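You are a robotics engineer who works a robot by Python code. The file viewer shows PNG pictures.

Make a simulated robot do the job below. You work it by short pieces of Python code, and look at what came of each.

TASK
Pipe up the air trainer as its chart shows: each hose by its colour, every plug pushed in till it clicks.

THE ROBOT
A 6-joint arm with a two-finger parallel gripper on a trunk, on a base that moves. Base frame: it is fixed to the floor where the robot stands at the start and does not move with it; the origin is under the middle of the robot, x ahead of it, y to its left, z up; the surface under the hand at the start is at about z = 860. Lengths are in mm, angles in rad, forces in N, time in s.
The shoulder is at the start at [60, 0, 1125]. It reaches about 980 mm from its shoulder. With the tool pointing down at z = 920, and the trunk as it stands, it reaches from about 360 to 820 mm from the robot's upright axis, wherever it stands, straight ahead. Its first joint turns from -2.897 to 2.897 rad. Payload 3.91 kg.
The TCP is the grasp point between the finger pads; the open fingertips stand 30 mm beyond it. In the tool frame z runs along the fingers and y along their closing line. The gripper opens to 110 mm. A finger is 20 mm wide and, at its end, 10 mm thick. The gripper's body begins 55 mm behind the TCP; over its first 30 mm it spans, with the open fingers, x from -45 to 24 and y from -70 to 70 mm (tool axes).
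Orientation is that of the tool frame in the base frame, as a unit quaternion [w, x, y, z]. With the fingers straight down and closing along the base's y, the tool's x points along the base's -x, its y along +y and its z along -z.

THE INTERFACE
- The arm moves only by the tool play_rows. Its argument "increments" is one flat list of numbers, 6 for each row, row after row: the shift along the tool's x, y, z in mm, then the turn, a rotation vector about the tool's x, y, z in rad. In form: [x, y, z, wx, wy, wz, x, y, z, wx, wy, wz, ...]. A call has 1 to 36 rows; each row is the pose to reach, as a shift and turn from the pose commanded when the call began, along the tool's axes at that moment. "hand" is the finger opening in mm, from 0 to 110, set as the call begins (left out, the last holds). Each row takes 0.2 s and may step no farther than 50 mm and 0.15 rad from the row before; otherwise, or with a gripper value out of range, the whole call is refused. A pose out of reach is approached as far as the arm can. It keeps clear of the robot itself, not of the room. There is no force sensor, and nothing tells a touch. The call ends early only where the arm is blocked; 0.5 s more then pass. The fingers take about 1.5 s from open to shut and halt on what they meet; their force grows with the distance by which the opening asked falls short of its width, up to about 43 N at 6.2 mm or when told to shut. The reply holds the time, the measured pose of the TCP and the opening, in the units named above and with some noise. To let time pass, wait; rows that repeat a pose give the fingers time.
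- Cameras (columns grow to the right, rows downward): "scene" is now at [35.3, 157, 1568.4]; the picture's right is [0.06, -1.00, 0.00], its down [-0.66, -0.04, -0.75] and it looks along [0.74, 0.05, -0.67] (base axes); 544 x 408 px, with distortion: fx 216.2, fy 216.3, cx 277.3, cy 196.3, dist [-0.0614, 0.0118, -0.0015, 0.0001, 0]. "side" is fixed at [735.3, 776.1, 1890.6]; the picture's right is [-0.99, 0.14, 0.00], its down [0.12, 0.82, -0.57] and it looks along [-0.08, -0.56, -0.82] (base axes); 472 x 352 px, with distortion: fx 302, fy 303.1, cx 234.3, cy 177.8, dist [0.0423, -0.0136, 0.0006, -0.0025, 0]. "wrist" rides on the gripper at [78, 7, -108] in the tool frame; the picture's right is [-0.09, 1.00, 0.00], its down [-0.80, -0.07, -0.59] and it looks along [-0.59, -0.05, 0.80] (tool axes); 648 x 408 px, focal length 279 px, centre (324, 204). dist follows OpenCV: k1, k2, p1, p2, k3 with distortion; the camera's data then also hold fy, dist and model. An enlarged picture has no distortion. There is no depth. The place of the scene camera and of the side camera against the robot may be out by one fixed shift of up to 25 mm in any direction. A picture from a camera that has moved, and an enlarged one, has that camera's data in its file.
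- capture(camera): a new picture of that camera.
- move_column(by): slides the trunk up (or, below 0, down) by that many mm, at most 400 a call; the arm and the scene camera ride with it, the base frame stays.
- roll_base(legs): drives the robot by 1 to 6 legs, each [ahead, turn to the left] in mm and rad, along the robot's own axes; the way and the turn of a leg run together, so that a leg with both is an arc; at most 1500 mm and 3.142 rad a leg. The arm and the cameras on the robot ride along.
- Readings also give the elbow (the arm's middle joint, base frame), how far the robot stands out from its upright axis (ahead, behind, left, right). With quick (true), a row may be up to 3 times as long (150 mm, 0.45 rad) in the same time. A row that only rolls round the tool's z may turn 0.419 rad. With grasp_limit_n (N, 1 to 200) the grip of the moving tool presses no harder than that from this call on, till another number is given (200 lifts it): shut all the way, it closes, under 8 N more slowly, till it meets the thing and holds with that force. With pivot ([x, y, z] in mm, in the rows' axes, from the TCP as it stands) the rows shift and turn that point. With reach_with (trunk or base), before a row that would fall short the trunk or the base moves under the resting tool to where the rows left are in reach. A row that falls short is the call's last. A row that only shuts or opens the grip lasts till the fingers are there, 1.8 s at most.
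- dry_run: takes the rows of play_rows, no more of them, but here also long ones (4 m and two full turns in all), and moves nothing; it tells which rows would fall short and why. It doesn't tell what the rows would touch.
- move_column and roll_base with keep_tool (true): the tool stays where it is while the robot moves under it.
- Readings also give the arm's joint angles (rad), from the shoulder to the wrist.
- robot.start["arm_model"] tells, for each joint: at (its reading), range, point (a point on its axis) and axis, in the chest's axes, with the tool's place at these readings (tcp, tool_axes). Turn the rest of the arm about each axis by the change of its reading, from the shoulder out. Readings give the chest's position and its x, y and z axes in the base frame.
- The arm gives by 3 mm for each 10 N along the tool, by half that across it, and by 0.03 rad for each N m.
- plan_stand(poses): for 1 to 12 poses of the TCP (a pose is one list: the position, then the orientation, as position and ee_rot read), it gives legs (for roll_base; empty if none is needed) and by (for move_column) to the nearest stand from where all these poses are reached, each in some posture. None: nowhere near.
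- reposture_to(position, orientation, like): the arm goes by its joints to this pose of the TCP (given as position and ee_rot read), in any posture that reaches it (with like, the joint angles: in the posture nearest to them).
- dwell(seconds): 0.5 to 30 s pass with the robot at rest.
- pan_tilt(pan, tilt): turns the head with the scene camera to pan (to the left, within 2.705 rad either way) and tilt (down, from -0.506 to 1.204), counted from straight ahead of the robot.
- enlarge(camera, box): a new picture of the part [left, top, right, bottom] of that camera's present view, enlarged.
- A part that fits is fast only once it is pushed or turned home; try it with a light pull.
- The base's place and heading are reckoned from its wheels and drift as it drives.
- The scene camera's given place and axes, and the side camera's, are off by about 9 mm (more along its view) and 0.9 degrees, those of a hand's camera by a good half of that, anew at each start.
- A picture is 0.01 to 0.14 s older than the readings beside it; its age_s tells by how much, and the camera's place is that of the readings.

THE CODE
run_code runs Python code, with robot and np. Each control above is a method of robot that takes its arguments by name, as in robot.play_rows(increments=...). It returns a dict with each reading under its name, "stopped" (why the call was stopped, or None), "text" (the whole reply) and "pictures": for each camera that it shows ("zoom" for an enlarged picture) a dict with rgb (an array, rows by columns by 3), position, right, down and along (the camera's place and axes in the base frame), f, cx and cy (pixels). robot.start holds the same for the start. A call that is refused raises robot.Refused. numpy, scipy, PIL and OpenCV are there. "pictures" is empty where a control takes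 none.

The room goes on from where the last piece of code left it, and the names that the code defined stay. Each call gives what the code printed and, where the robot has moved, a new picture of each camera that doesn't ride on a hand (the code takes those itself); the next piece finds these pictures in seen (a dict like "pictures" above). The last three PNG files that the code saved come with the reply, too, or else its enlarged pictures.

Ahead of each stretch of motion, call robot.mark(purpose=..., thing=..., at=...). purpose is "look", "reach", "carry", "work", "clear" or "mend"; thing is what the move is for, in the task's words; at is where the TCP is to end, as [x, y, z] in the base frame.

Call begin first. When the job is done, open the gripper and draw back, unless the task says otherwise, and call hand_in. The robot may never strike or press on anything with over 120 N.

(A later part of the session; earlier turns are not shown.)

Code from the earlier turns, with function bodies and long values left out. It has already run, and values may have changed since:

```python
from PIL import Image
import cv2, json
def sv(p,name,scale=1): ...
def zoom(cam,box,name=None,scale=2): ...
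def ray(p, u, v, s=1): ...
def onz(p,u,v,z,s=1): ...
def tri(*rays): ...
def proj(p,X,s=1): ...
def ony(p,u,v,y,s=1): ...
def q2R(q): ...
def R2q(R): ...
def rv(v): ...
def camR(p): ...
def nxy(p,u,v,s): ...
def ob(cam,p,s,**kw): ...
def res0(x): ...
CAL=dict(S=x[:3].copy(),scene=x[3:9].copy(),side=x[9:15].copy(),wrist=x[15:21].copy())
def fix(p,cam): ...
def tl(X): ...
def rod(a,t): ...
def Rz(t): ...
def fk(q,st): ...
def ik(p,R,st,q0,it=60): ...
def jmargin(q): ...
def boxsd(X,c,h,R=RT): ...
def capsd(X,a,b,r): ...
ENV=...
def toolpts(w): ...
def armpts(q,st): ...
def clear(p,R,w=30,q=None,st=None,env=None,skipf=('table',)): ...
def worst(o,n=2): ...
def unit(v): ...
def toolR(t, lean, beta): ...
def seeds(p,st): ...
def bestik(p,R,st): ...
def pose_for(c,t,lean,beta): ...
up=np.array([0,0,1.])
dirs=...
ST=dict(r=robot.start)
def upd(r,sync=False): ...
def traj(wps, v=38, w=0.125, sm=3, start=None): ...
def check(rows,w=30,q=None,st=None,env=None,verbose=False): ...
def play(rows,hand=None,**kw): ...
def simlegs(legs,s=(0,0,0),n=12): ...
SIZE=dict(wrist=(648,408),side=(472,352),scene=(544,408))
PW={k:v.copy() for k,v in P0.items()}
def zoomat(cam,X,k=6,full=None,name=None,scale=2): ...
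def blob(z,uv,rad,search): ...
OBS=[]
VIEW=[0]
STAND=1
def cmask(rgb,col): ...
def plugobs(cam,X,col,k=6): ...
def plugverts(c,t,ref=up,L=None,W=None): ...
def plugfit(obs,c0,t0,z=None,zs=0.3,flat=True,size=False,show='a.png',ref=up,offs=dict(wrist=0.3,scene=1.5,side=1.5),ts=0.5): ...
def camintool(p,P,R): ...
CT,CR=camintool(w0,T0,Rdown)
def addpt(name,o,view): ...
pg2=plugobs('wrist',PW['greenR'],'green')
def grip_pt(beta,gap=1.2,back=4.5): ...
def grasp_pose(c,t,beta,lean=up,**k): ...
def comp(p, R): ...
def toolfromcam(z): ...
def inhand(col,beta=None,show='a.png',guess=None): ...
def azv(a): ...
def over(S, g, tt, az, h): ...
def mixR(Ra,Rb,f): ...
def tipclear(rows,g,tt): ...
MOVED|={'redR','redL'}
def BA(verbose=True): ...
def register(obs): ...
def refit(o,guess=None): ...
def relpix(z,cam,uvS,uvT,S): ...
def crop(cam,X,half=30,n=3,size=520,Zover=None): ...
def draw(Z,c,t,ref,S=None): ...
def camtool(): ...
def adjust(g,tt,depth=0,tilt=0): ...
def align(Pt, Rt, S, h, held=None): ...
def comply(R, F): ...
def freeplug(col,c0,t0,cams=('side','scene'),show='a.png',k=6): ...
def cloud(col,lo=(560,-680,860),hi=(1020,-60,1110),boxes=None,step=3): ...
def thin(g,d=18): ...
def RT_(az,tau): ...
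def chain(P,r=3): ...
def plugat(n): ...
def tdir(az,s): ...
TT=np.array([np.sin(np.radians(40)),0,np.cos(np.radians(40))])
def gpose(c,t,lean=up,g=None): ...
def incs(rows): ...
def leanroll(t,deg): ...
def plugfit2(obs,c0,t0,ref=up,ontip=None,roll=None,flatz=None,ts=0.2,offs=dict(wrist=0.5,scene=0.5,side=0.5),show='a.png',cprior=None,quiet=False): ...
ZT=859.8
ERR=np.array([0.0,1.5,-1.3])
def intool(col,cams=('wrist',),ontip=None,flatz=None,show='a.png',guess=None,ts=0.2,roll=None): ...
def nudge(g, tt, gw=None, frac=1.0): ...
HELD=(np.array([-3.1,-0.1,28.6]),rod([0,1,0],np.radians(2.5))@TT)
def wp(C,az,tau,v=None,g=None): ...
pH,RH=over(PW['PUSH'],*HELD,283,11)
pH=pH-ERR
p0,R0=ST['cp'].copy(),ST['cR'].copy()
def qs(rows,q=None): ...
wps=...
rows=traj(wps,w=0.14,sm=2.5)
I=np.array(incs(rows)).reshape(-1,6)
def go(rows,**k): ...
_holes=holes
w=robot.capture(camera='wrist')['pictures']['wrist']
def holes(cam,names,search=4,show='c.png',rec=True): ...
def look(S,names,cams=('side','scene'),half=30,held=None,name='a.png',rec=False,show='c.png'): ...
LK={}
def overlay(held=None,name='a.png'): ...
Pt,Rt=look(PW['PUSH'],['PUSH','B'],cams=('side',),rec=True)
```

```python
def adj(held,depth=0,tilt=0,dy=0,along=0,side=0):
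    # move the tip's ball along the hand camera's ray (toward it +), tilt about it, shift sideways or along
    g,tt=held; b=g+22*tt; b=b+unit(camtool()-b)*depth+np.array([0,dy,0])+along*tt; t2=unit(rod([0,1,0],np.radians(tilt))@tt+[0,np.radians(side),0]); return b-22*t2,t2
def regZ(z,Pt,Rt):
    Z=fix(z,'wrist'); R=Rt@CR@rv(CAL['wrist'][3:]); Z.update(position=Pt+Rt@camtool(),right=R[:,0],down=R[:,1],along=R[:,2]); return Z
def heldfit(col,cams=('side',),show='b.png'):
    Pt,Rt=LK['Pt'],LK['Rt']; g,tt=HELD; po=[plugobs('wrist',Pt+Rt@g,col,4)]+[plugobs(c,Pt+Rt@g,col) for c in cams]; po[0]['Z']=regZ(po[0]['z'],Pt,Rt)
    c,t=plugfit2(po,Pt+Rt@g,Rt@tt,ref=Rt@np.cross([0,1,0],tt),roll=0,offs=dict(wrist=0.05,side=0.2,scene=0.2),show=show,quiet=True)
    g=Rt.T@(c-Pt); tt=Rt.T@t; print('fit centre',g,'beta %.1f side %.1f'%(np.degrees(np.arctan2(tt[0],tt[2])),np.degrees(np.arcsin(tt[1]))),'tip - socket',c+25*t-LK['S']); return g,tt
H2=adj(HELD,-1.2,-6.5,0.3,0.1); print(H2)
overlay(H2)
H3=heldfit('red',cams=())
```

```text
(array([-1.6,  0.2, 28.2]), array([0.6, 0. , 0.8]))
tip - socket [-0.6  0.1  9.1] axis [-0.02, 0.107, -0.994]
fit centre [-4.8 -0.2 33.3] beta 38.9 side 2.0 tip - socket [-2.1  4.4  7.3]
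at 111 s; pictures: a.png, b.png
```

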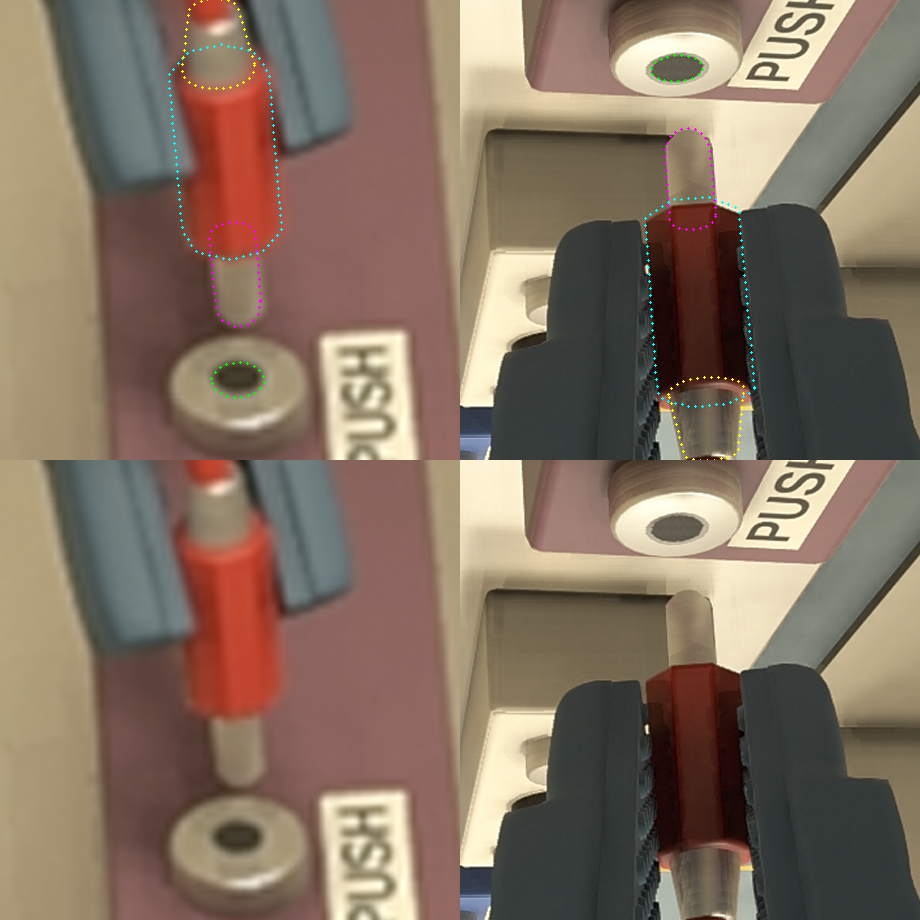

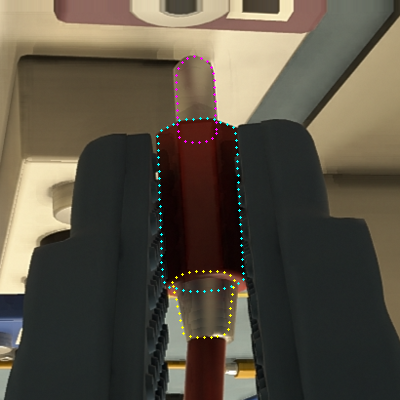

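```python
HELD=adj(HELD,-1.1,-3,0.3,0.1); overlay(name='b.png')
S=PW['PUSH']
p1,R1=align(Pt,Rt,S,0.5)
rows=traj([(p1+[0,0,4],R1,6),(p1,R1,5)],sm=1.5,w=0.05)
robot.mark(purpose='work',thing='red hose plug into cylinder PUSH',at=(p1-[0,0,14]).round().tolist())
r=play(rows)
Pt,Rt=look(S,['PUSH','B'],cams=('side',),show=None)
```

```text
tip - socket [-0.6 -0.2  9.1] axis [-0.006, 0.048, -0.999]
t 111.9 pos [ 634.8 -444.7  950.1] err [ 0.5  2.8 -1.7] rot err deg [-0.03, 0.12, 0.02] grip 10.9 q [0.49, 0.88, 1.74, 0.47, 1.13, -2.77]
PUSH off [-0.5  2.1] dia [3.9 6.9] exp [3.5 7. ] ok
B off [1.  2.4] dia [3.3 8.3] exp [3.3 8.4] ok
registered tool [ 634.  -446.1  949.9] cmd [ 634.3 -447.5  951.8] read [ 634.8 -444.7  950.1] cost 1.3
tip - socket [-0.3  1.   1.1] axis [-0.006, 0.0, -1.0]
at 112 s; pictures: scene, side, b.png, a.png
```

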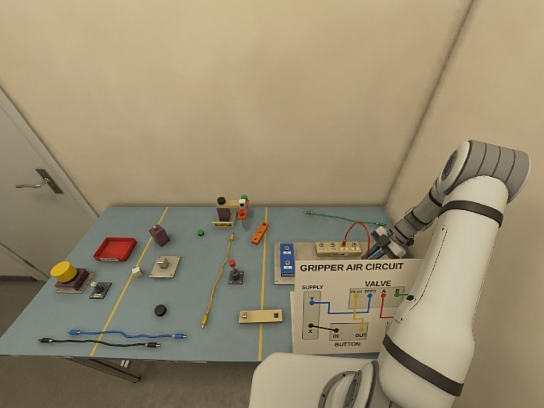

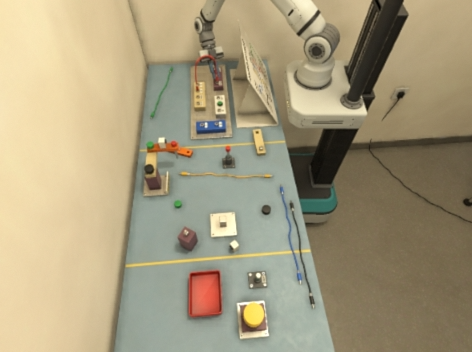

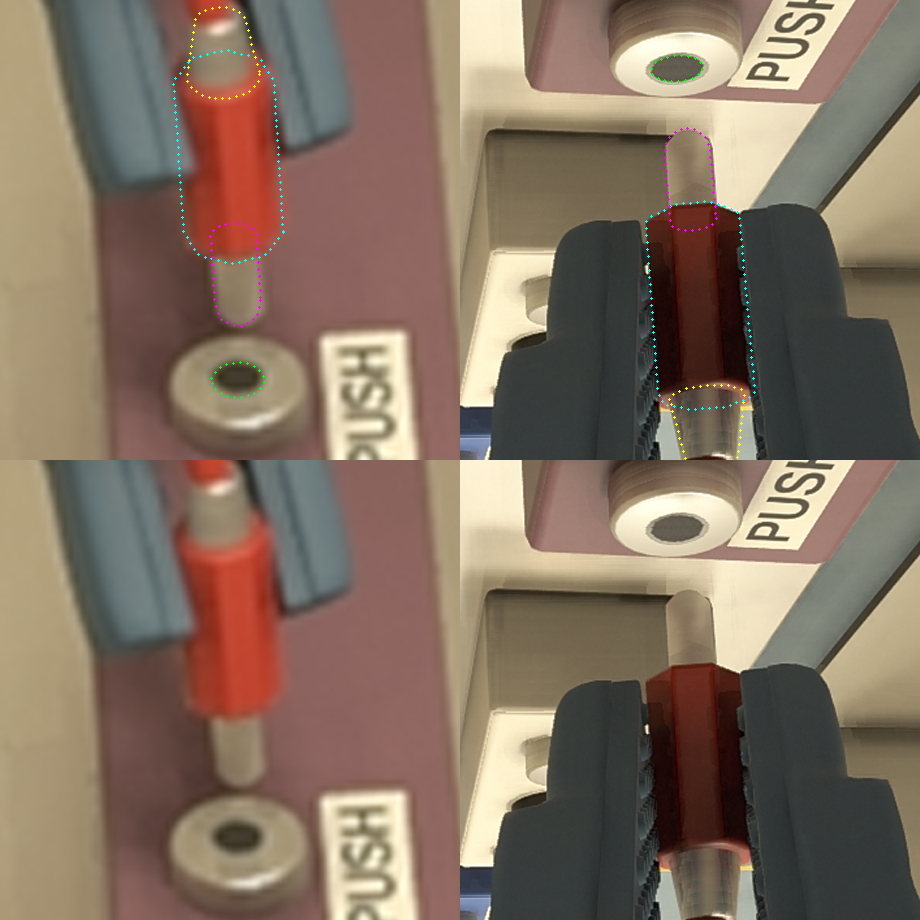

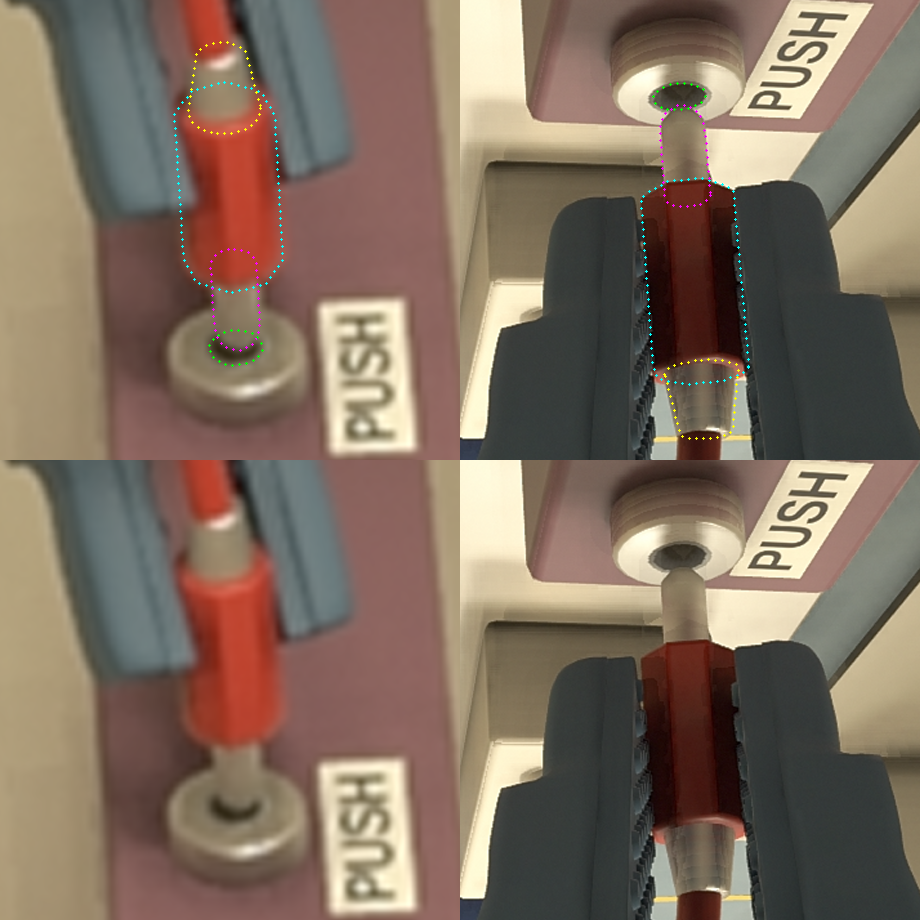

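```python
def push(S,names,cams,what,off=None,F=15,name='a.png'):
    Pt,Rt=LK['Pt'],LK['Rt']; g,tt=HELD; e=Pt+Rt@(g+25*tt)-S
    if off is not None: e[:2]=off
    R1=ST['cR'].copy(); top=ST['cp']-[e[0],e[1],max(0,e[2]-0.5)]; seat=ST['cp']-[e[0],e[1],e[2]+13.6]
    robot.mark(purpose='work',thing=what,at=seat.round().tolist())
    rows=traj([(top,R1,3.5),(seat,R1,4),(seat+comply(R1,F),R1,2.5)],sm=1); play(rows)
    Pt,Rt=look(S,names,cams,show=None,name=name); LK.update(neutral=seat,Pseat=Pt.copy(),Rseat=Rt.copy())
    return (Pt+Rt@(g+25*tt)-S)[2]
def pull(S,names,cams,what,F=11,name='b.png'):
    R1=ST['cR'].copy(); p=LK['neutral']-comply(R1,F)
    robot.mark(purpose='work',thing=what+', light pull',at=p.round().tolist())
    play(traj([(p,R1,3)],sm=1)); Pt,Rt=look(S,names,cams,show=None,name=name)
    print('plug rise',(Pt+Rt@HELD[0])-(LK['Pseat']+LK['Rseat']@HELD[0]))
h=push(S,['B'],('side',),'red hose plug into cylinder PUSH',off=(-0.2,0.6))
if h<-12.6: pull(S,['B'],('side',),'red hose plug in cylinder PUSH')
```

```text
t 113.6 pos [ 635.4 -447.   935. ] err [ 1.2 -0.   1.5] rot err deg [0.07, -0.1, -0.07] grip 10.9 q [0.49, 0.91, 1.73, 0.48, 1.11, -2.78]
B off [1.1 1. ] dia [2.7 8.2] exp [2.8 8.3] ok
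registered tool [ 634.2 -447.4  934.8] cmd [ 634.2 -447.   933.5] read [ 635.4 -447.   935. ] cost 0.4
tip - socket [  0.1  -0.1 -13.8] axis [-0.003, 0.004, -1.0]
t 114.5 pos [ 635.3 -446.7  935.2] err [ 0.6  2.1 -4.5] rot err deg [-0.38, -0.2, -0.18] grip 10.9 q [0.49, 0.9, 1.74, 0.48, 1.1, -2.79]
B off [1.5 1.5] dia [2.8 8.3] exp [2.8 8.3] ok
registered tool [ 634.2 -447.   935.1] cmd [ 634.7 -448.8  939.7] read [ 635.3 -446.7  935.2] cost 0.8
tip - socket [  0.1  -0.1 -13.7] axis [-0.002, -0.005, -1.0]
plug rise [-0.   0.2  0.1]
at 115 s; pictures: scene, side, a.png, b.png
```

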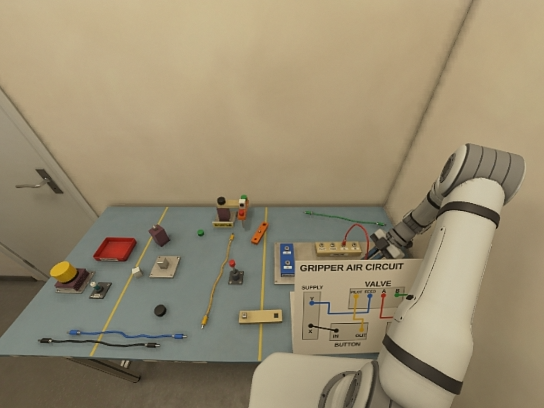

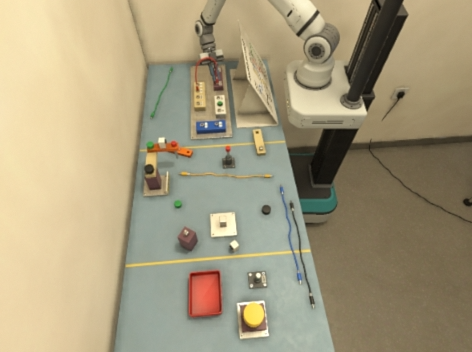

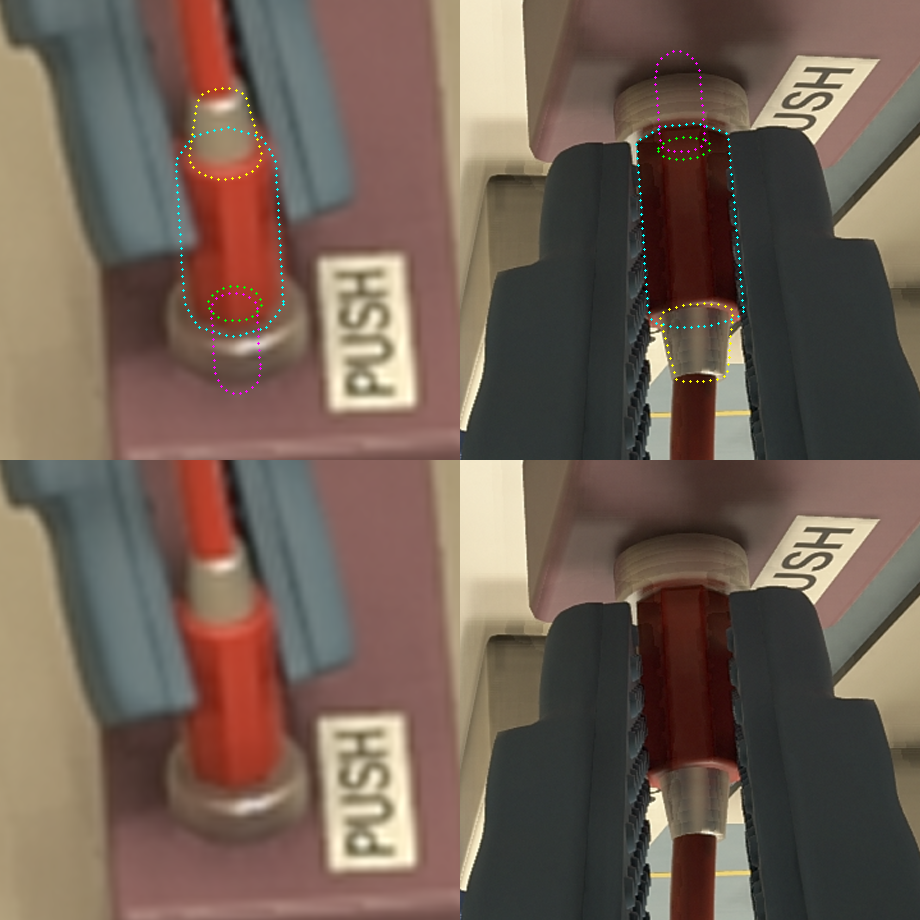

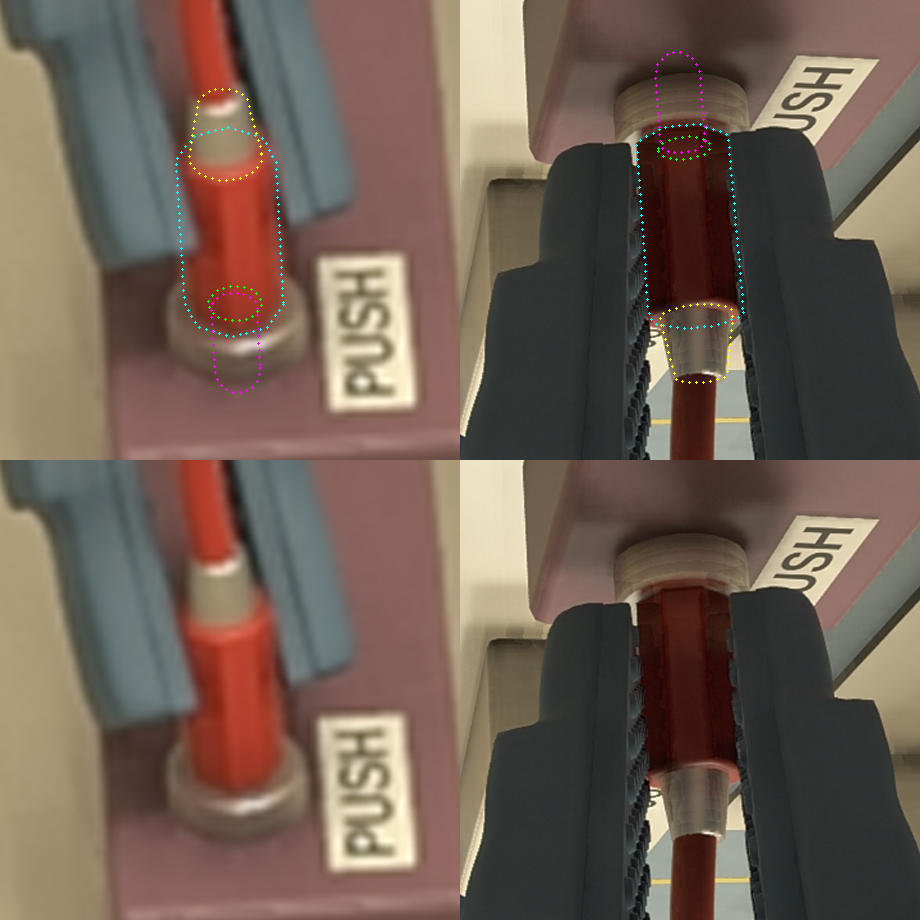

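```python
BA()
za=zoomat('scene',PW['A']+[-20,-15,70],6,name='a.png')
zb=zoomat('side',PW['A']+[-40,-15,80],6,name='b.png')
po=[plugobs(cam,np.array([853,-606,866.]),'green') for cam in('scene','side')]
cR_,tR_=plugfit2(po+[pg2],np.array([853,-606,866.]),dirs['greenR'],flatz=ZT+6,roll=0,show='c.png')
po=[plugobs(cam,np.array([951,-288,866.]),'green') for cam in('scene','side')]
cL_,tL_=plugfit2(po,np.array([951,-288,866.]),dirs['greenL'],flatz=ZT+6,roll=0,show=None)
def flatshape(col,box,c0,c1):
    z=zoom('side',box); Z=fix(z,'side'); m=cmask(z['rgb'],col); yy,xx=np.nonzero(m)
    P=np.array([onz(Z,u,v,864) for u,v in zip(xx,yy)]); e=unit(c1-c0); n=np.cross(up,e); s=(P-c0)@e; d=(P-c0)@n; L_=np.linalg.norm(c1-c0)
    print(col,'length',round(L_),'offset to the left',[(int(a),round(float(np.median(d[(abs(s-a)<6)&(abs(d)<25)])),1)) for a in np.arange(0,L_+1,20) if ((abs(s-a)<6)&(abs(d)<25)).any()])
flatshape('green',[130,60,210,125],cR_,cL_)
flatshape('yellow',[175,140,280,210],PW['yelN'],PW['yelF'])
flatshape('blue',[255,180,335,295],PW['blueR'],PW['blueL'])
flatshape('black',[255,195,335,315],PW['blackR'],PW['blackL'])
```

```text
cost 30 338 187 zt 859.7 +- 1.1 g [-2.7 -0.3] 0.14 dl [ 0.7 -0.2 -0.1]
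wrist [-3.5  2.6 -3.4] [0.37, 0.26, 0.68] sd [0.3 0.4 0.5] [0.1, 0.1, 0.09]
{'X': [662.1, -153.8, 903.1], 'Y': [726.0, -157.6, 903.1], 'IN': [641.0, -237.6, 903.1], 'OUT': [635.9, -321.5, 903.1], 'PUSH': [629.4, -427.3, 903.1], 'PULL': [623.1, -531.7, 903.1], 'PILOT': [733.6, -297.3, 903.2], 'FEED': [730.9, -341.3, 903.2], 'A': [728.2, -385.3, 903.1], 'B': [725.5, -429.3, 903.2]} sd [0.4 0.4 0.6]
view noise [([0.2, -0.6, 0.2], [-0.06, 0.02, 0.0]), ([-0.2, 1.2, 0.1], [0.06, 0.01, -0.04]), ([0.2, -0.7, 0.6], [0.01, 0.02, 0.03]), ([0.1, -0.4, -0.5], [-0.04, -0.0, -0.02]), ([-0.2, 0.6, -0.2], [0.01, 0.03, 0.01])]
c [ 853.4 -607.3  865.6] az -107 slope 1 roll -0 tipz 862.4 cost 19.2 offs [ 0.3  0.4  0.3 -0.2 -0.7  0.7]
c [ 949.5 -285.1  865.7] az 74 slope -0 roll -0 tipz 862.8 cost 10.8 offs [ 0.2  0.2 -0.2  0.2]
green length 336 offset to the left [(0, -0.0), (20, -0.8), (40, -0.2), (60, 2.0), (80, 4.8), (100, 5.2), (120, 5.2), (140, 3.9), (160, 0.3), (180, -2.0), (200, -3.3), (220, -1.5), (240, -0.5), (260, -1.0), (280, -0.2), (300, 1.3), (320, -1.9)]
yellow length 337 offset to the left [(0, -0.9), (20, -0.7), (40, -0.1), (60, 2.1), (80, 5.1), (100, 7.3), (120, 7.5), (140, 3.7), (160, -0.1), (180, -0.4), (200, 1.4), (220, -3.6), (240, -5.1), (260, -1.3), (280, 0.9), (300, 1.4), (320, -0.0)]
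blue length 337 offset to the left [(0, 0.1), (20, -0.8), (40, -1.6), (60, -0.1), (80, 2.6), (100, 1.6), (120, -0.1), (140, 3.8), (160, 4.5), (180, -1.4), (200, -7.1), (220, -7.3), (240, -5.4), (260, -2.6), (280, -0.4), (300, 0.5), (320, 0.8)]
black length 336 offset to the left [(0, -4.3), (20, -2.6), (40, -3.2), (60, -0.9), (80, 2.1), (100, 2.0), (120, 2.0), (200, -6.5), (220, -4.3), (240, -3.7), (260, -4.2), (280, -2.9), (300, -1.0)]
at 115 s; pictures: a.png, b.png, c.png
```

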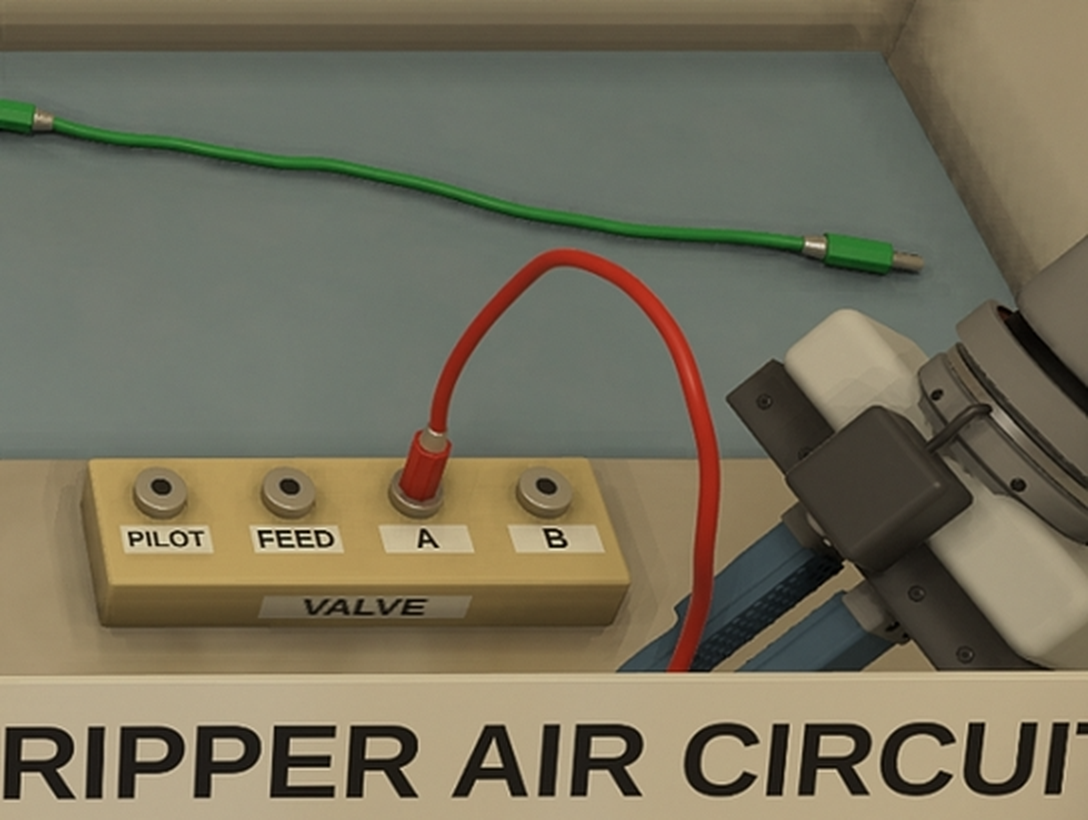

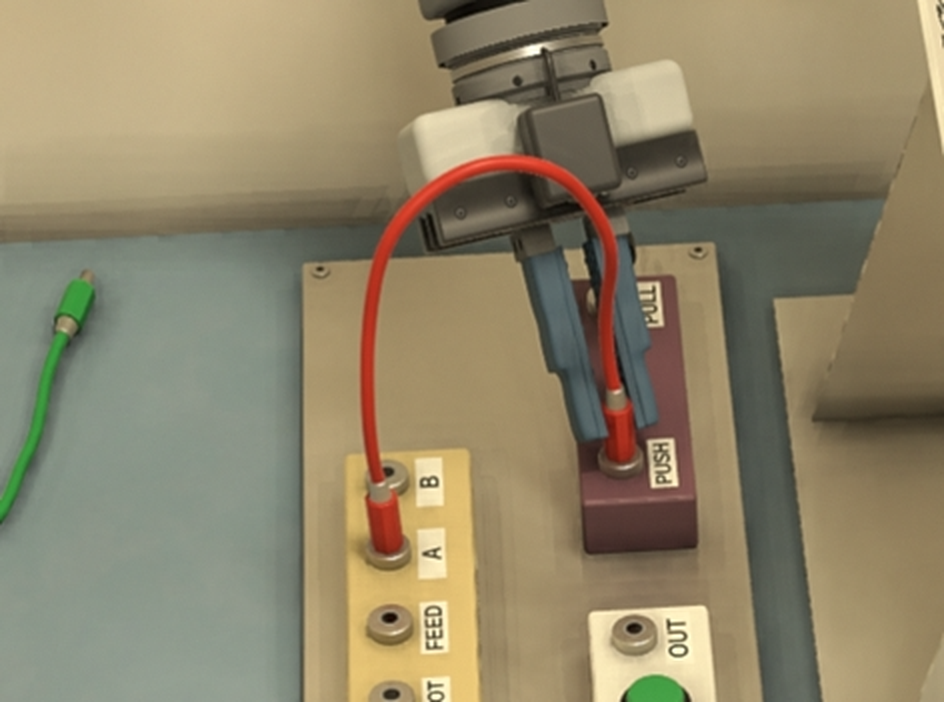

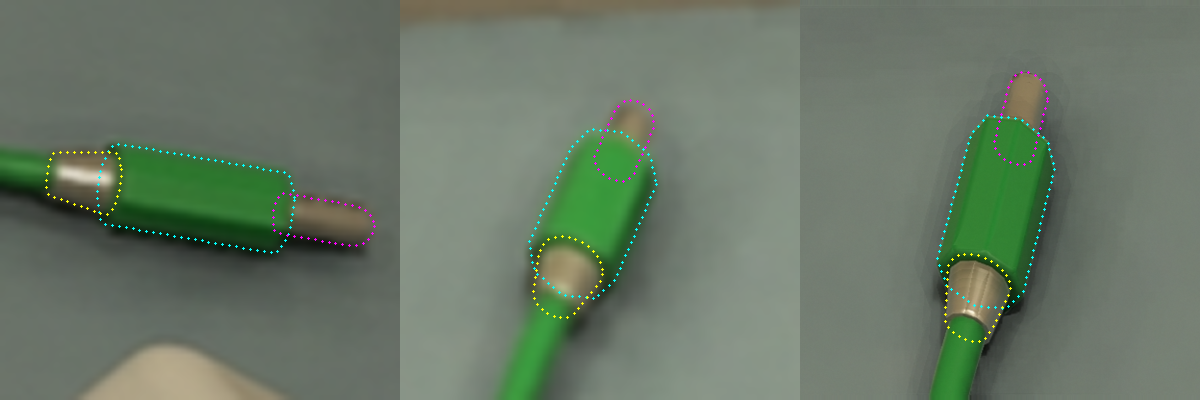

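```python
from scipy.interpolate import splprep,splev
def dens(P,n=150):
    P=np.array(P,float); tck,u=splprep(P.T,s=0,k=min(3,len(P)-1)); return np.array(splev(np.linspace(0,1,n),tck)).T
def trace(Za,Pa,Zb,Pb,step=8):
    A=[ray(Za,*p,2) for p in dens(Pa)]; B=[ray(Zb,*p,2) for p in dens(Pb)]
    da=np.array([a[1] for a in A]); db=np.array([b[1] for b in B]); n=np.cross(da[:,None],db[None]); D=np.abs(n@(A[0][0]-B[0][0]))/np.linalg.norm(n,axis=2)
    C=np.full((151,151),1e9); C[0,0]=0
    for i in range(150):
        for j in range(150): C[i+1,j+1]=D[i,j]**2+min(C[i,j],C[i,j+1]+0.5,C[i+1,j]+0.5)
    i=int(np.argmin(C[1:,150]))+1; j=150; path=[]
    while i>0 and j>0:
        path.append((i-1,j-1)); k=np.argmin([C[i-1,j-1],C[i-1,j]+.5,C[i,j-1]+.5]); i,j=[(i-1,j-1),(i-1,j),(i,j-1)][k]
    return np.array([tri(A[i],B[j])[0] for i,j in path[::-1][::step]])
hr=trace(fix(zb,'side'),[(378,480),(370,420),(367,360),(372,300),(388,245),(415,205),(455,175),(505,162),(555,172),(590,205),(609,250),(607,300),(607,350),(614,392)],
 fix(za,'scene'),[(437,428),(444,385),(465,345),(495,308),(530,272),(563,257),(605,268),(645,298),(680,350),(703,420),(711,480),(703,560),(697,620),(680,668)])
print(hr.round().tolist())
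e=unit(PW['PUSH']-PW['A']); print(((hr-PW['A'])@np.cross(up,e)).round().tolist())
```

```text
[[729.0, -386.0, 934.0], [729.0, -383.0, 954.0], [729.0, -384.0, 970.0], [728.0, -386.0, 985.0], [726.0, -389.0, 999.0], [723.0, -391.0, 1013.0], [718.0, -393.0, 1027.0], [711.0, -396.0, 1039.0], [701.0, -398.0, 1048.0], [690.0, -403.0, 1053.0], [678.0, -407.0, 1055.0], [667.0, -408.0, 1055.0], [656.0, -410.0, 1052.0], [648.0, -412.0, 1046.0], [642.0, -414.0, 1038.0], [636.0, -415.0, 1028.0], [632.0, -416.0, 1017.0], [630.0, -419.0, 1000.0], [631.0, -425.0, 979.0], [632.0, -429.0, 958.0], [631.0, -429.0, 941.0]]
[0.0, -2.0, -1.0, 1.0, 3.0, 3.0, 3.0, 3.0, 2.0, 1.0, 0.0, -3.0, -6.0, -7.0, -8.0, -9.0, -9.0, -8.0, -2.0, 3.0, 3.0]
at 115 s; pictures: none, as the robot has not moved
```

```python
ENV['hred']=chain(hr[::2]); ENV['pPUSH']=plugat('PUSH')
def leave(S,az,wps,d=((16,10,34),(40,45,24))):
    # waypoints that slide the open fingers off a seated plug
    out=[(LK['neutral'],ST['cR'].copy(),1.5)]
    for i,(a,b,tau) in enumerate(d): out.append((LK['neutral']+azv(az)*a+[0,0,b],RT_(az,tau),12 if i==0 else 25))
    return out+wps
for b in(40,44):
    pG,RG=grasp_pose(np.array([853.4,-607.3,865.7]),azv(-106.5),b); q=bestik(pG,RG,ST['st']); print(b,worst(clear(pG,RG,30,q,ST['st']),4),q)
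BG=42
cG=np.array([853.4,-607.3,865.7]); tG=azv(-106.5)
pG,RG=grasp_pose(cG,tG,BG); pre=pG+[0,0,38]-14*tG-ERR
rows=traj(leave(PW['PUSH'],283,[(np.array([740,-535,1005.]),RT_(270,-10)),(np.array([835,-565,965.]),RT_(257,-40)),(pre,RG,20)]),w=0.135,sm=2)
q=check(rows,28,verbose=True)
```

```text
40 [('chart', 35), ('table', 35), ('wallB', 41), ('wallR', 52)] [ 0.1  1.4  0.9 -1.   1.1 -1. ]
44 [('table', 42), ('chart', 42), ('wallB', 44), ('wallR', 52)] [ 0.1  1.3  0.9 -0.9  1.1 -1. ]
0 [ 634.6 -448.7  939.3] [0.49, 0.9, 1.74, 0.47, 1.12, -2.78] [('pPUSH', 7), ('cyl', 9)]
1 [ 634.6 -448.5  938.4] [0.49, 0.9, 1.74, 0.47, 1.12, -2.78] [('pPUSH', 7), ('cyl', 8)]
2 [ 635.2 -451.2  939.3] [0.49, 0.9, 1.74, 0.47, 1.1, -2.78] [('pPUSH', 7), ('cyl', 9)]
3 [ 636.9 -458.7  944.7] [0.49, 0.87, 1.75, 0.44, 1.07, -2.76] [('pPUSH', 11), ('cyl', 14)]
4 [ 639.6 -470.1  957.5] [0.49, 0.83, 1.76, 0.4, 1.02, -2.73] [('hred', 22), ('pPUSH', 22)]
5 [ 645.1 -482.6  973.9] [0.48, 0.77, 1.78, 0.35, 0.97, -2.68] [('wallR', 27), ('hred', 36)]
6 [ 658.1 -493.9  984.9] [0.46, 0.74, 1.78, 0.29, 0.9, -2.58] [('wallR', 25), ('hred', 50)]
7 [ 677.5 -503.9  990.1] [0.43, 0.72, 1.76, 0.2, 0.82, -2.44] [('wallR', 28), ('cyl', 59)]
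8 [ 697.4 -513.8  994.9] [0.39, 0.72, 1.74, 0.09, 0.75, -2.27] [('wallR', 34), ('hred', 65)]
9 [ 717.3 -523.7  999.6] [0.35, 0.72, 1.71, -0.06, 0.7, -2.08] [('wallR', 40), ('hred', 70)]
10 [ 737.6 -533.  1001.4] [0.31, 0.74, 1.67, -0.23, 0.68, -1.86] [('wallR', 49), ('hred', 78)]
11 [ 758.8 -540.9  996.9] [0.27, 0.79, 1.61, -0.42, 0.69, -1.63] [('wallR', 61), ('hred', 84)]
12 [ 780.6 -547.8  987.9] [0.23, 0.85, 1.53, -0.59, 0.75, -1.41] [('wallR', 73), ('hred', 88)]
13 [ 802.4 -554.7  978.7] [0.19, 0.93, 1.44, -0.73, 0.83, -1.24] [('plate', 84), ('wallR', 85)]
14 [ 823.4 -561.4  969. ] [0.16, 1.02, 1.32, -0.83, 0.93, -1.12] [('wallR', 82), ('plate', 84)]
15 [ 839.9 -567.2  956.9] [0.14, 1.1, 1.21, -0.89, 1.02, -1.06] [('wallB', 69), ('wallR', 75)]
16 [ 852.  -572.1  942.4] [0.12, 1.18, 1.1, -0.92, 1.09, -1.03] [('wallB', 54), ('wallR', 70)]
17 [ 860.  -575.4  931.6] [0.12, 1.25, 1.01, -0.94, 1.13, -1.02] [('wallB', 44), ('wallR', 66)]
18 [ 862.9 -576.7  927.7] [0.12, 1.27, 0.98, -0.95, 1.15, -1.02] [('wallB', 39), ('chart', 62)]
rows 19 joint margin 0.22 max dq 0.23 q end [0.12, 1.27, 0.98, -0.95, 1.15, -1.02] [('pPUSH', (7, 1)), ('cyl', (8, 1)), ('hred', (13, 0)), ('wallR', (25, 6))]
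at 115 s; pictures: none, as the robot has not moved
```

```python
robot.mark(purpose='reach',thing='green hose plug',at=pG.round().tolist())
r=go(rows,hand=28)
def flatplug(col,c0,t0,cams=('wrist',),show='a.png',k=5):
    po=[plugobs(cam,c0,col,k if cam=='wrist' else 6) for cam in cams]
    c,t=plugfit2(po,c0,t0,flatz=ZT+6,roll=0,offs=dict(wrist=0.01,side=1,scene=1),show=show)
    Pt,Rt=toolfromcam(po[0]['z']); print('tool by camera - command',Pt-ST['cp']); return c,unit([t[0],t[1],0]),Pt,Rt
c,t,Pt,Rt=flatplug('green',cG,tG)
zs=zoom('side',[150,35,250,125],'c.png')
```

```text
t 119.0 pos [ 863.1 -574.1  926.1] err [ 0.2  2.6 -1.6] rot err deg [0.29, -0.22, 0.12] grip 27.8 q [0.11, 1.27, 0.97, -0.94, 1.15, -1.02]
c [ 854.  -607.5  865.9] az -107 slope -0 roll -0 tipz 863.0 cost 2.2 offs [-0. -0.]
tool by camera - command [ 0.4  1.7 -1.6]
at 119 s; pictures: scene, side, a.png, c.png
```

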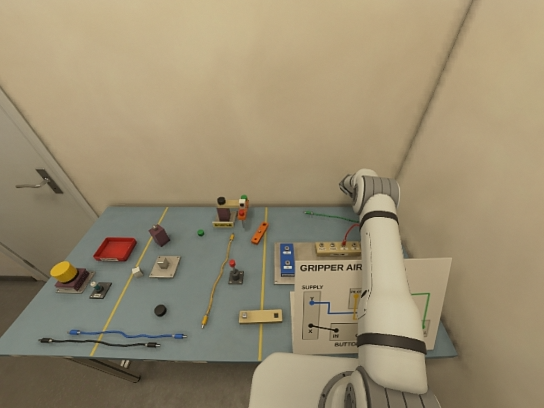

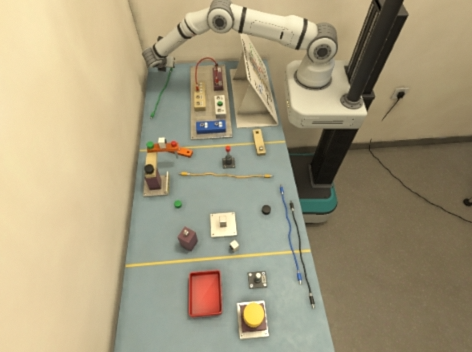

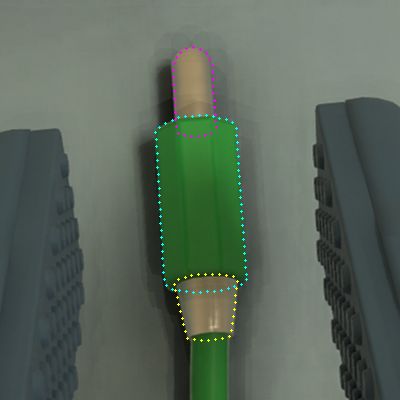

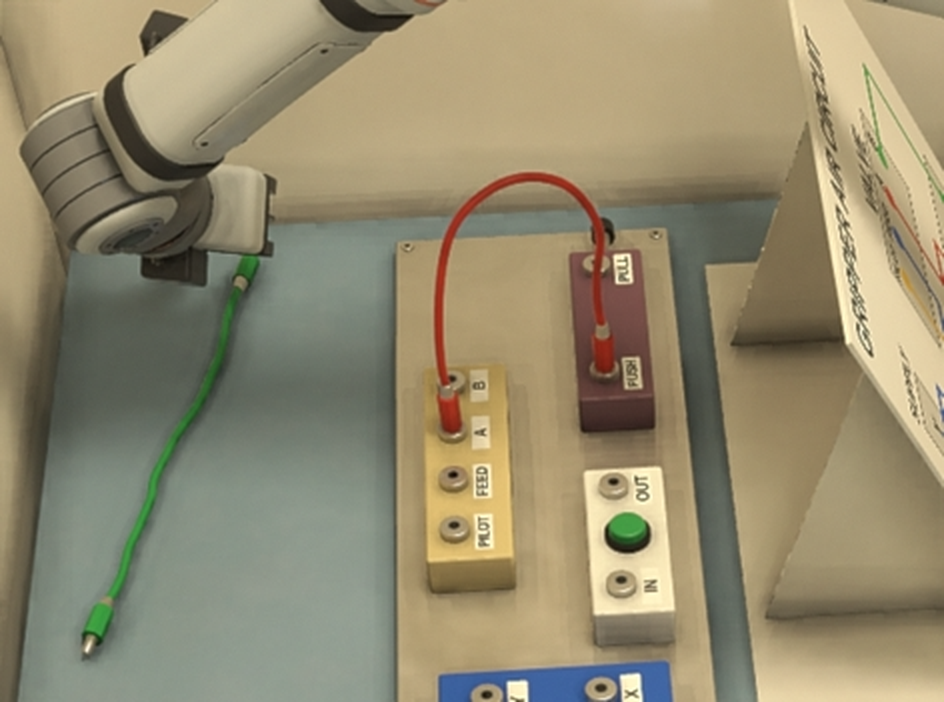

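```python
ERR=np.array([0.2,1.6,-1.6])
def takeflat(col,c,t,beta,what,lean=up,err=None):
    global HELD
    pG,RG=grasp_pose(np.array([c[0],c[1],ZT+6]),t,beta,lean,gap=1.0); pc=pG-(ERR if err is None else err)
    rows=traj([(pc+[0,0,12],RG,20),(pc,RG,8)],sm=1.5,w=0.1); check(rows,28)
    robot.mark(purpose='reach',thing=what,at=pG.round().tolist()); play(rows)
    gw,tw=grip_pt(beta,gap=1.0)
    g,tt=intool(col,flatz=ZT+6,roll=0,guess=(gw,tw)); d=ST['cR']@(g-gw); print('plug - wanted (world)',d)
    return g,tt,d
def shut(col,d,g,tt,lim=(1.0,1.0)):
    global HELD
    d=d.copy(); d[2]=np.clip(d[2],-lim[1],lim[1]); d=d if np.linalg.norm(d)>0.9 else d*0
    R=ST['cR'].copy(); play([(ST['cp']+d,R)]*3,hand=0)
    g2,t2=intool(col,flatz=ZT+6,roll=0,guess=(g-R.T@d,tt),show='b.png')
    HELD=(g2,unit([t2[0],0.005,t2[2]])); return g2,t2
g,tt,d=takeflat('green',np.array([853.7,-607.4]),azv(-107),BG,'green hose plug')
if np.linalg.norm(d)<2.5: shut('green',d,g,tt)
```

```text
rows 5 joint margin 0.71 max dq 0.03 q end [0.14, 1.35, 0.91, -0.96, 1.14, -1.01] [('chart', (37, 4)), ('wallB', (40, 0)), ('table', (40, 4)), ('wallR', (51, 4))]
t 120.4 pos [ 861.9 -589.3  888.2] err [ 2.7  1.1 -1.7] rot err deg [0.28, -0.09, 0.11] grip 27.8 q [0.13, 1.35, 0.91, -0.96, 1.13, -1.01]
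in tool: centre [-3.5  0.6 29.6] beta 42.4 side 0.5 world [ 854.1 -607.5  866. ]
plug - wanted (world) [-0.6 -0.   0.1]
t 121.5 pos [ 861.4 -589.3  888.7] err [ 2.2  1.1 -1.2] rot err deg [0.17, -0.11, 0.21] grip 10.8 q [0.13, 1.35, 0.91, -0.96, 1.13, -1.01]
in tool: centre [-4.  -0.1 30.1] beta 42.3 side 1.1 world [ 854.1 -608.   865.8]
at 122 s; pictures: scene, side, a.png, b.png
```

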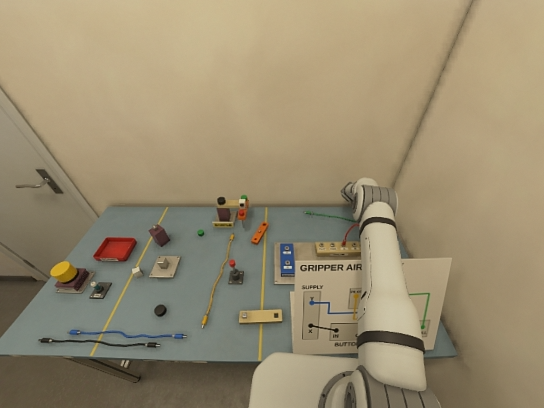

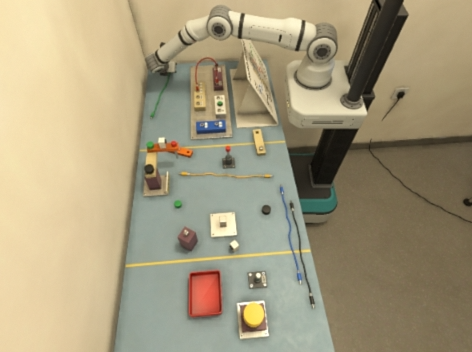

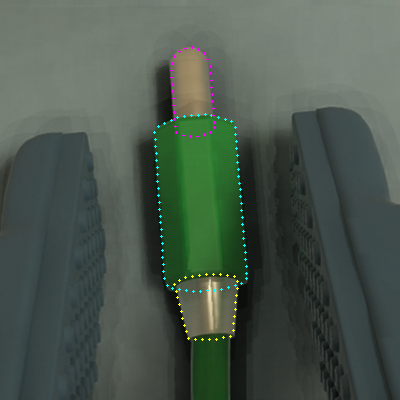

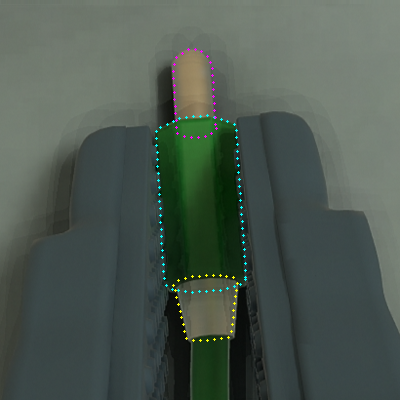

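```python
HELD=(np.array([-3.7,-0.05,29.6]),unit(rod([0,1,0],np.radians(2.3))@TT+[0,0.008,0]))
MOVED|={'greenR','greenL'}
S=PW['B']; AZ=280
pH,RH=over(S,*HELD,AZ,8); pH=pH-ERR
p0,R0=ST['cp'].copy(),ST['cR'].copy()
wps=[(p0+[-6,4,32],mixR(R0,RH,0.08),22),wp([775,-540,955],268,5),wp([733,-455,952],278,34),(pH+[0,0,7],mixR(R0,RH,0.99),18),(pH,RH,8)]
rows=traj(wps,w=0.125,sm=2.5); q=check(rows,12); print(tipclear(rows[3:],*HELD))
robot.mark(purpose='carry',thing='green hose plug to valve B',at=pH.round().tolist())
r=go(rows)
zs=zoom('side',[135,45,235,135],'b.png')
Pt,Rt=look(S,['B','PILOT','FEED','OUT'],cams=('side','scene'),rec=True,show=None)
zs=zoom('side',[135,45,235,135],'c.png')
```

```text
rows 18 joint margin 0.38 max dq 0.17 q end [0.43, 1.01, 1.41, 0.54, 1.31, -2.62] [('wallR', (10, 10)), ('valve', (28, 17)), ('pA', (37, 17)), ('hred', (38, 17))]
{'valve': 10}
t 125.6 pos [ 728.5 -452.3  956.5] err [-0.9  0.9 -0.7] rot err deg [-0.03, -0.01, -0.09] grip 10.8 q [0.43, 1.01, 1.42, 0.54, 1.3, -2.62]
B off [-1.1  0.8] dia [3.5 6.9] exp [3.4 7. ] ok
PILOT none
FEED off [1.5 0.6] dia [10.1 14.7] exp [2.3 7. ] REJECT
OUT off [-5.6 24.1] dia [ 7.9 11.5] exp [2.  7.3] REJECT
registered tool [ 728.  -451.7  955.5] cmd [ 729.4 -453.2  957.2] read [ 728.5 -452.3  956.5] cost 0.7
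tip - socket [-1.4 -0.2  7.9] axis [-0.004, -0.002, -1.0]
at 129 s; pictures: scene, side, b.png, a.png, c.png
```

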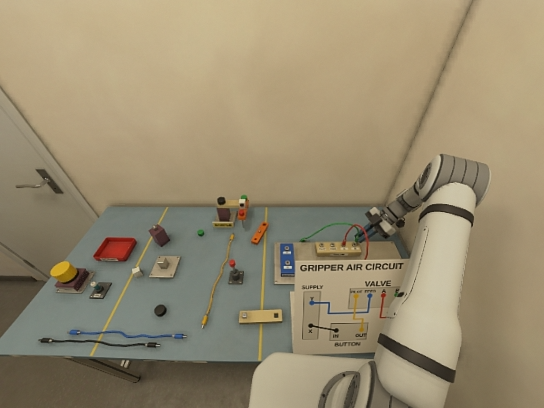

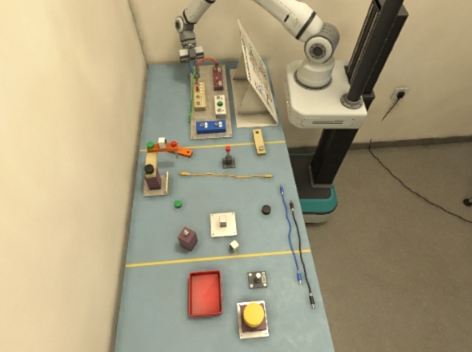

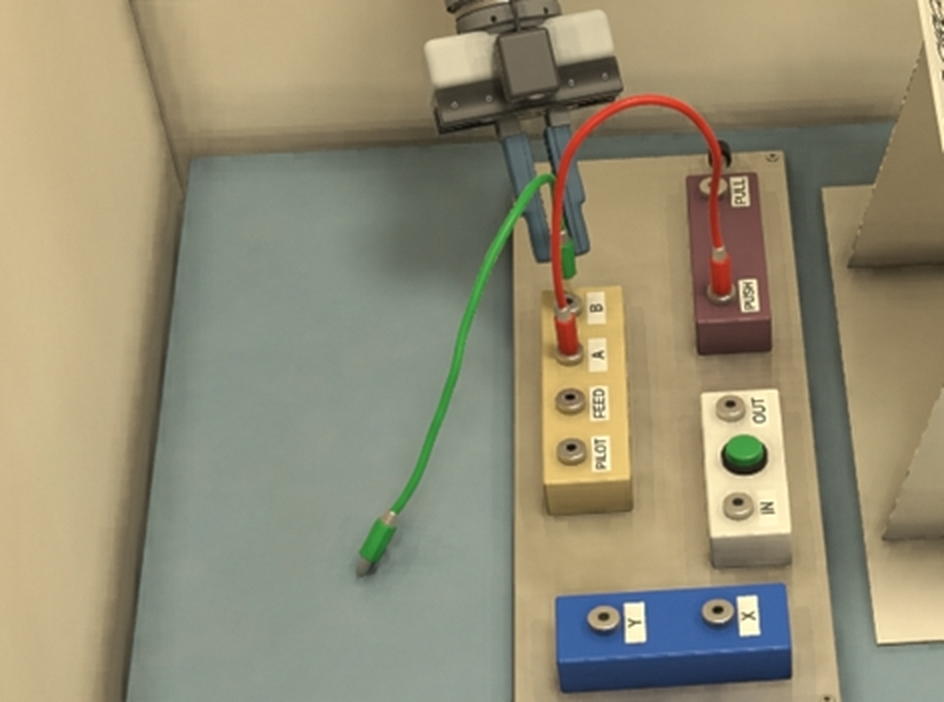

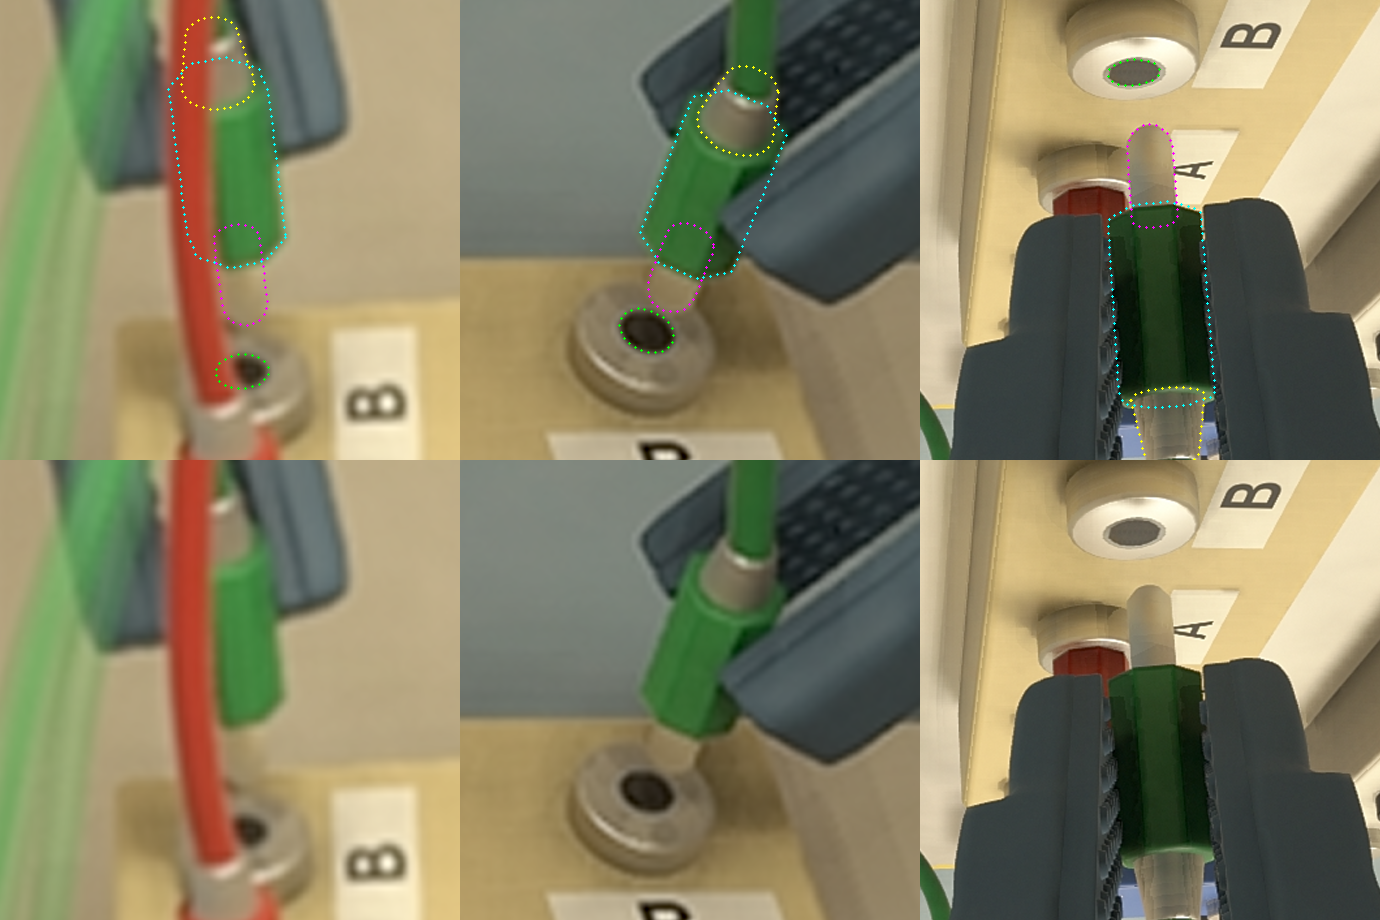

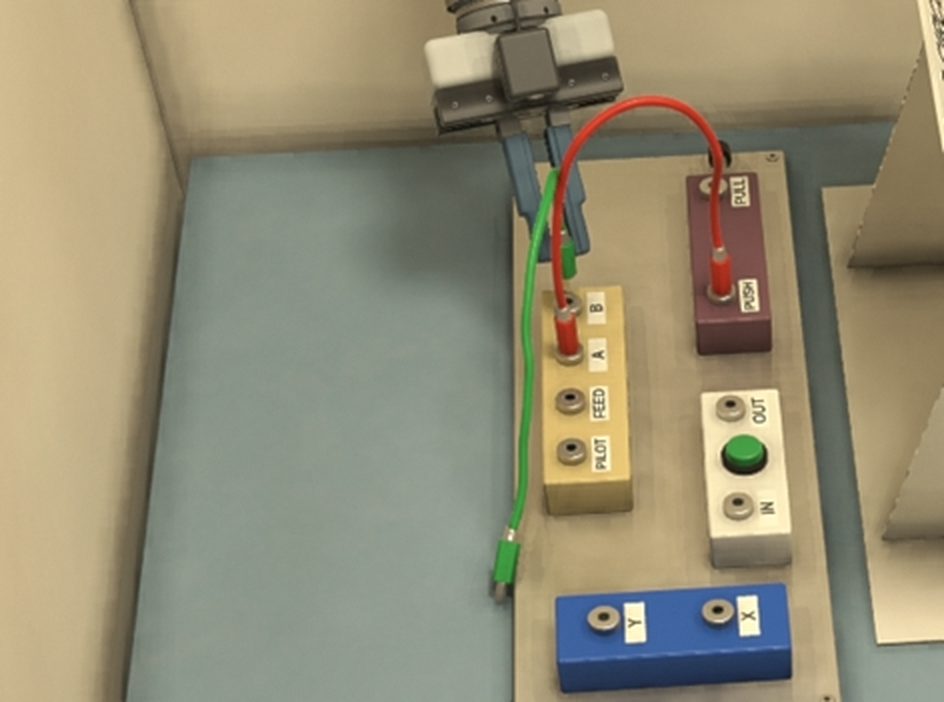

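```python
import time
tiles=[]
for i in range(5):
    z=zoom('side',[165,70,225,135]); tiles.append(z['rgb'][:,110:370]); time.sleep(0.35)
Image.fromarray(np.hstack(tiles)).save('a.png')
zc=zoom('scene',[275,200,366,268],'b.png')
```

```text
at 130 s; pictures: a.png, b.png
```

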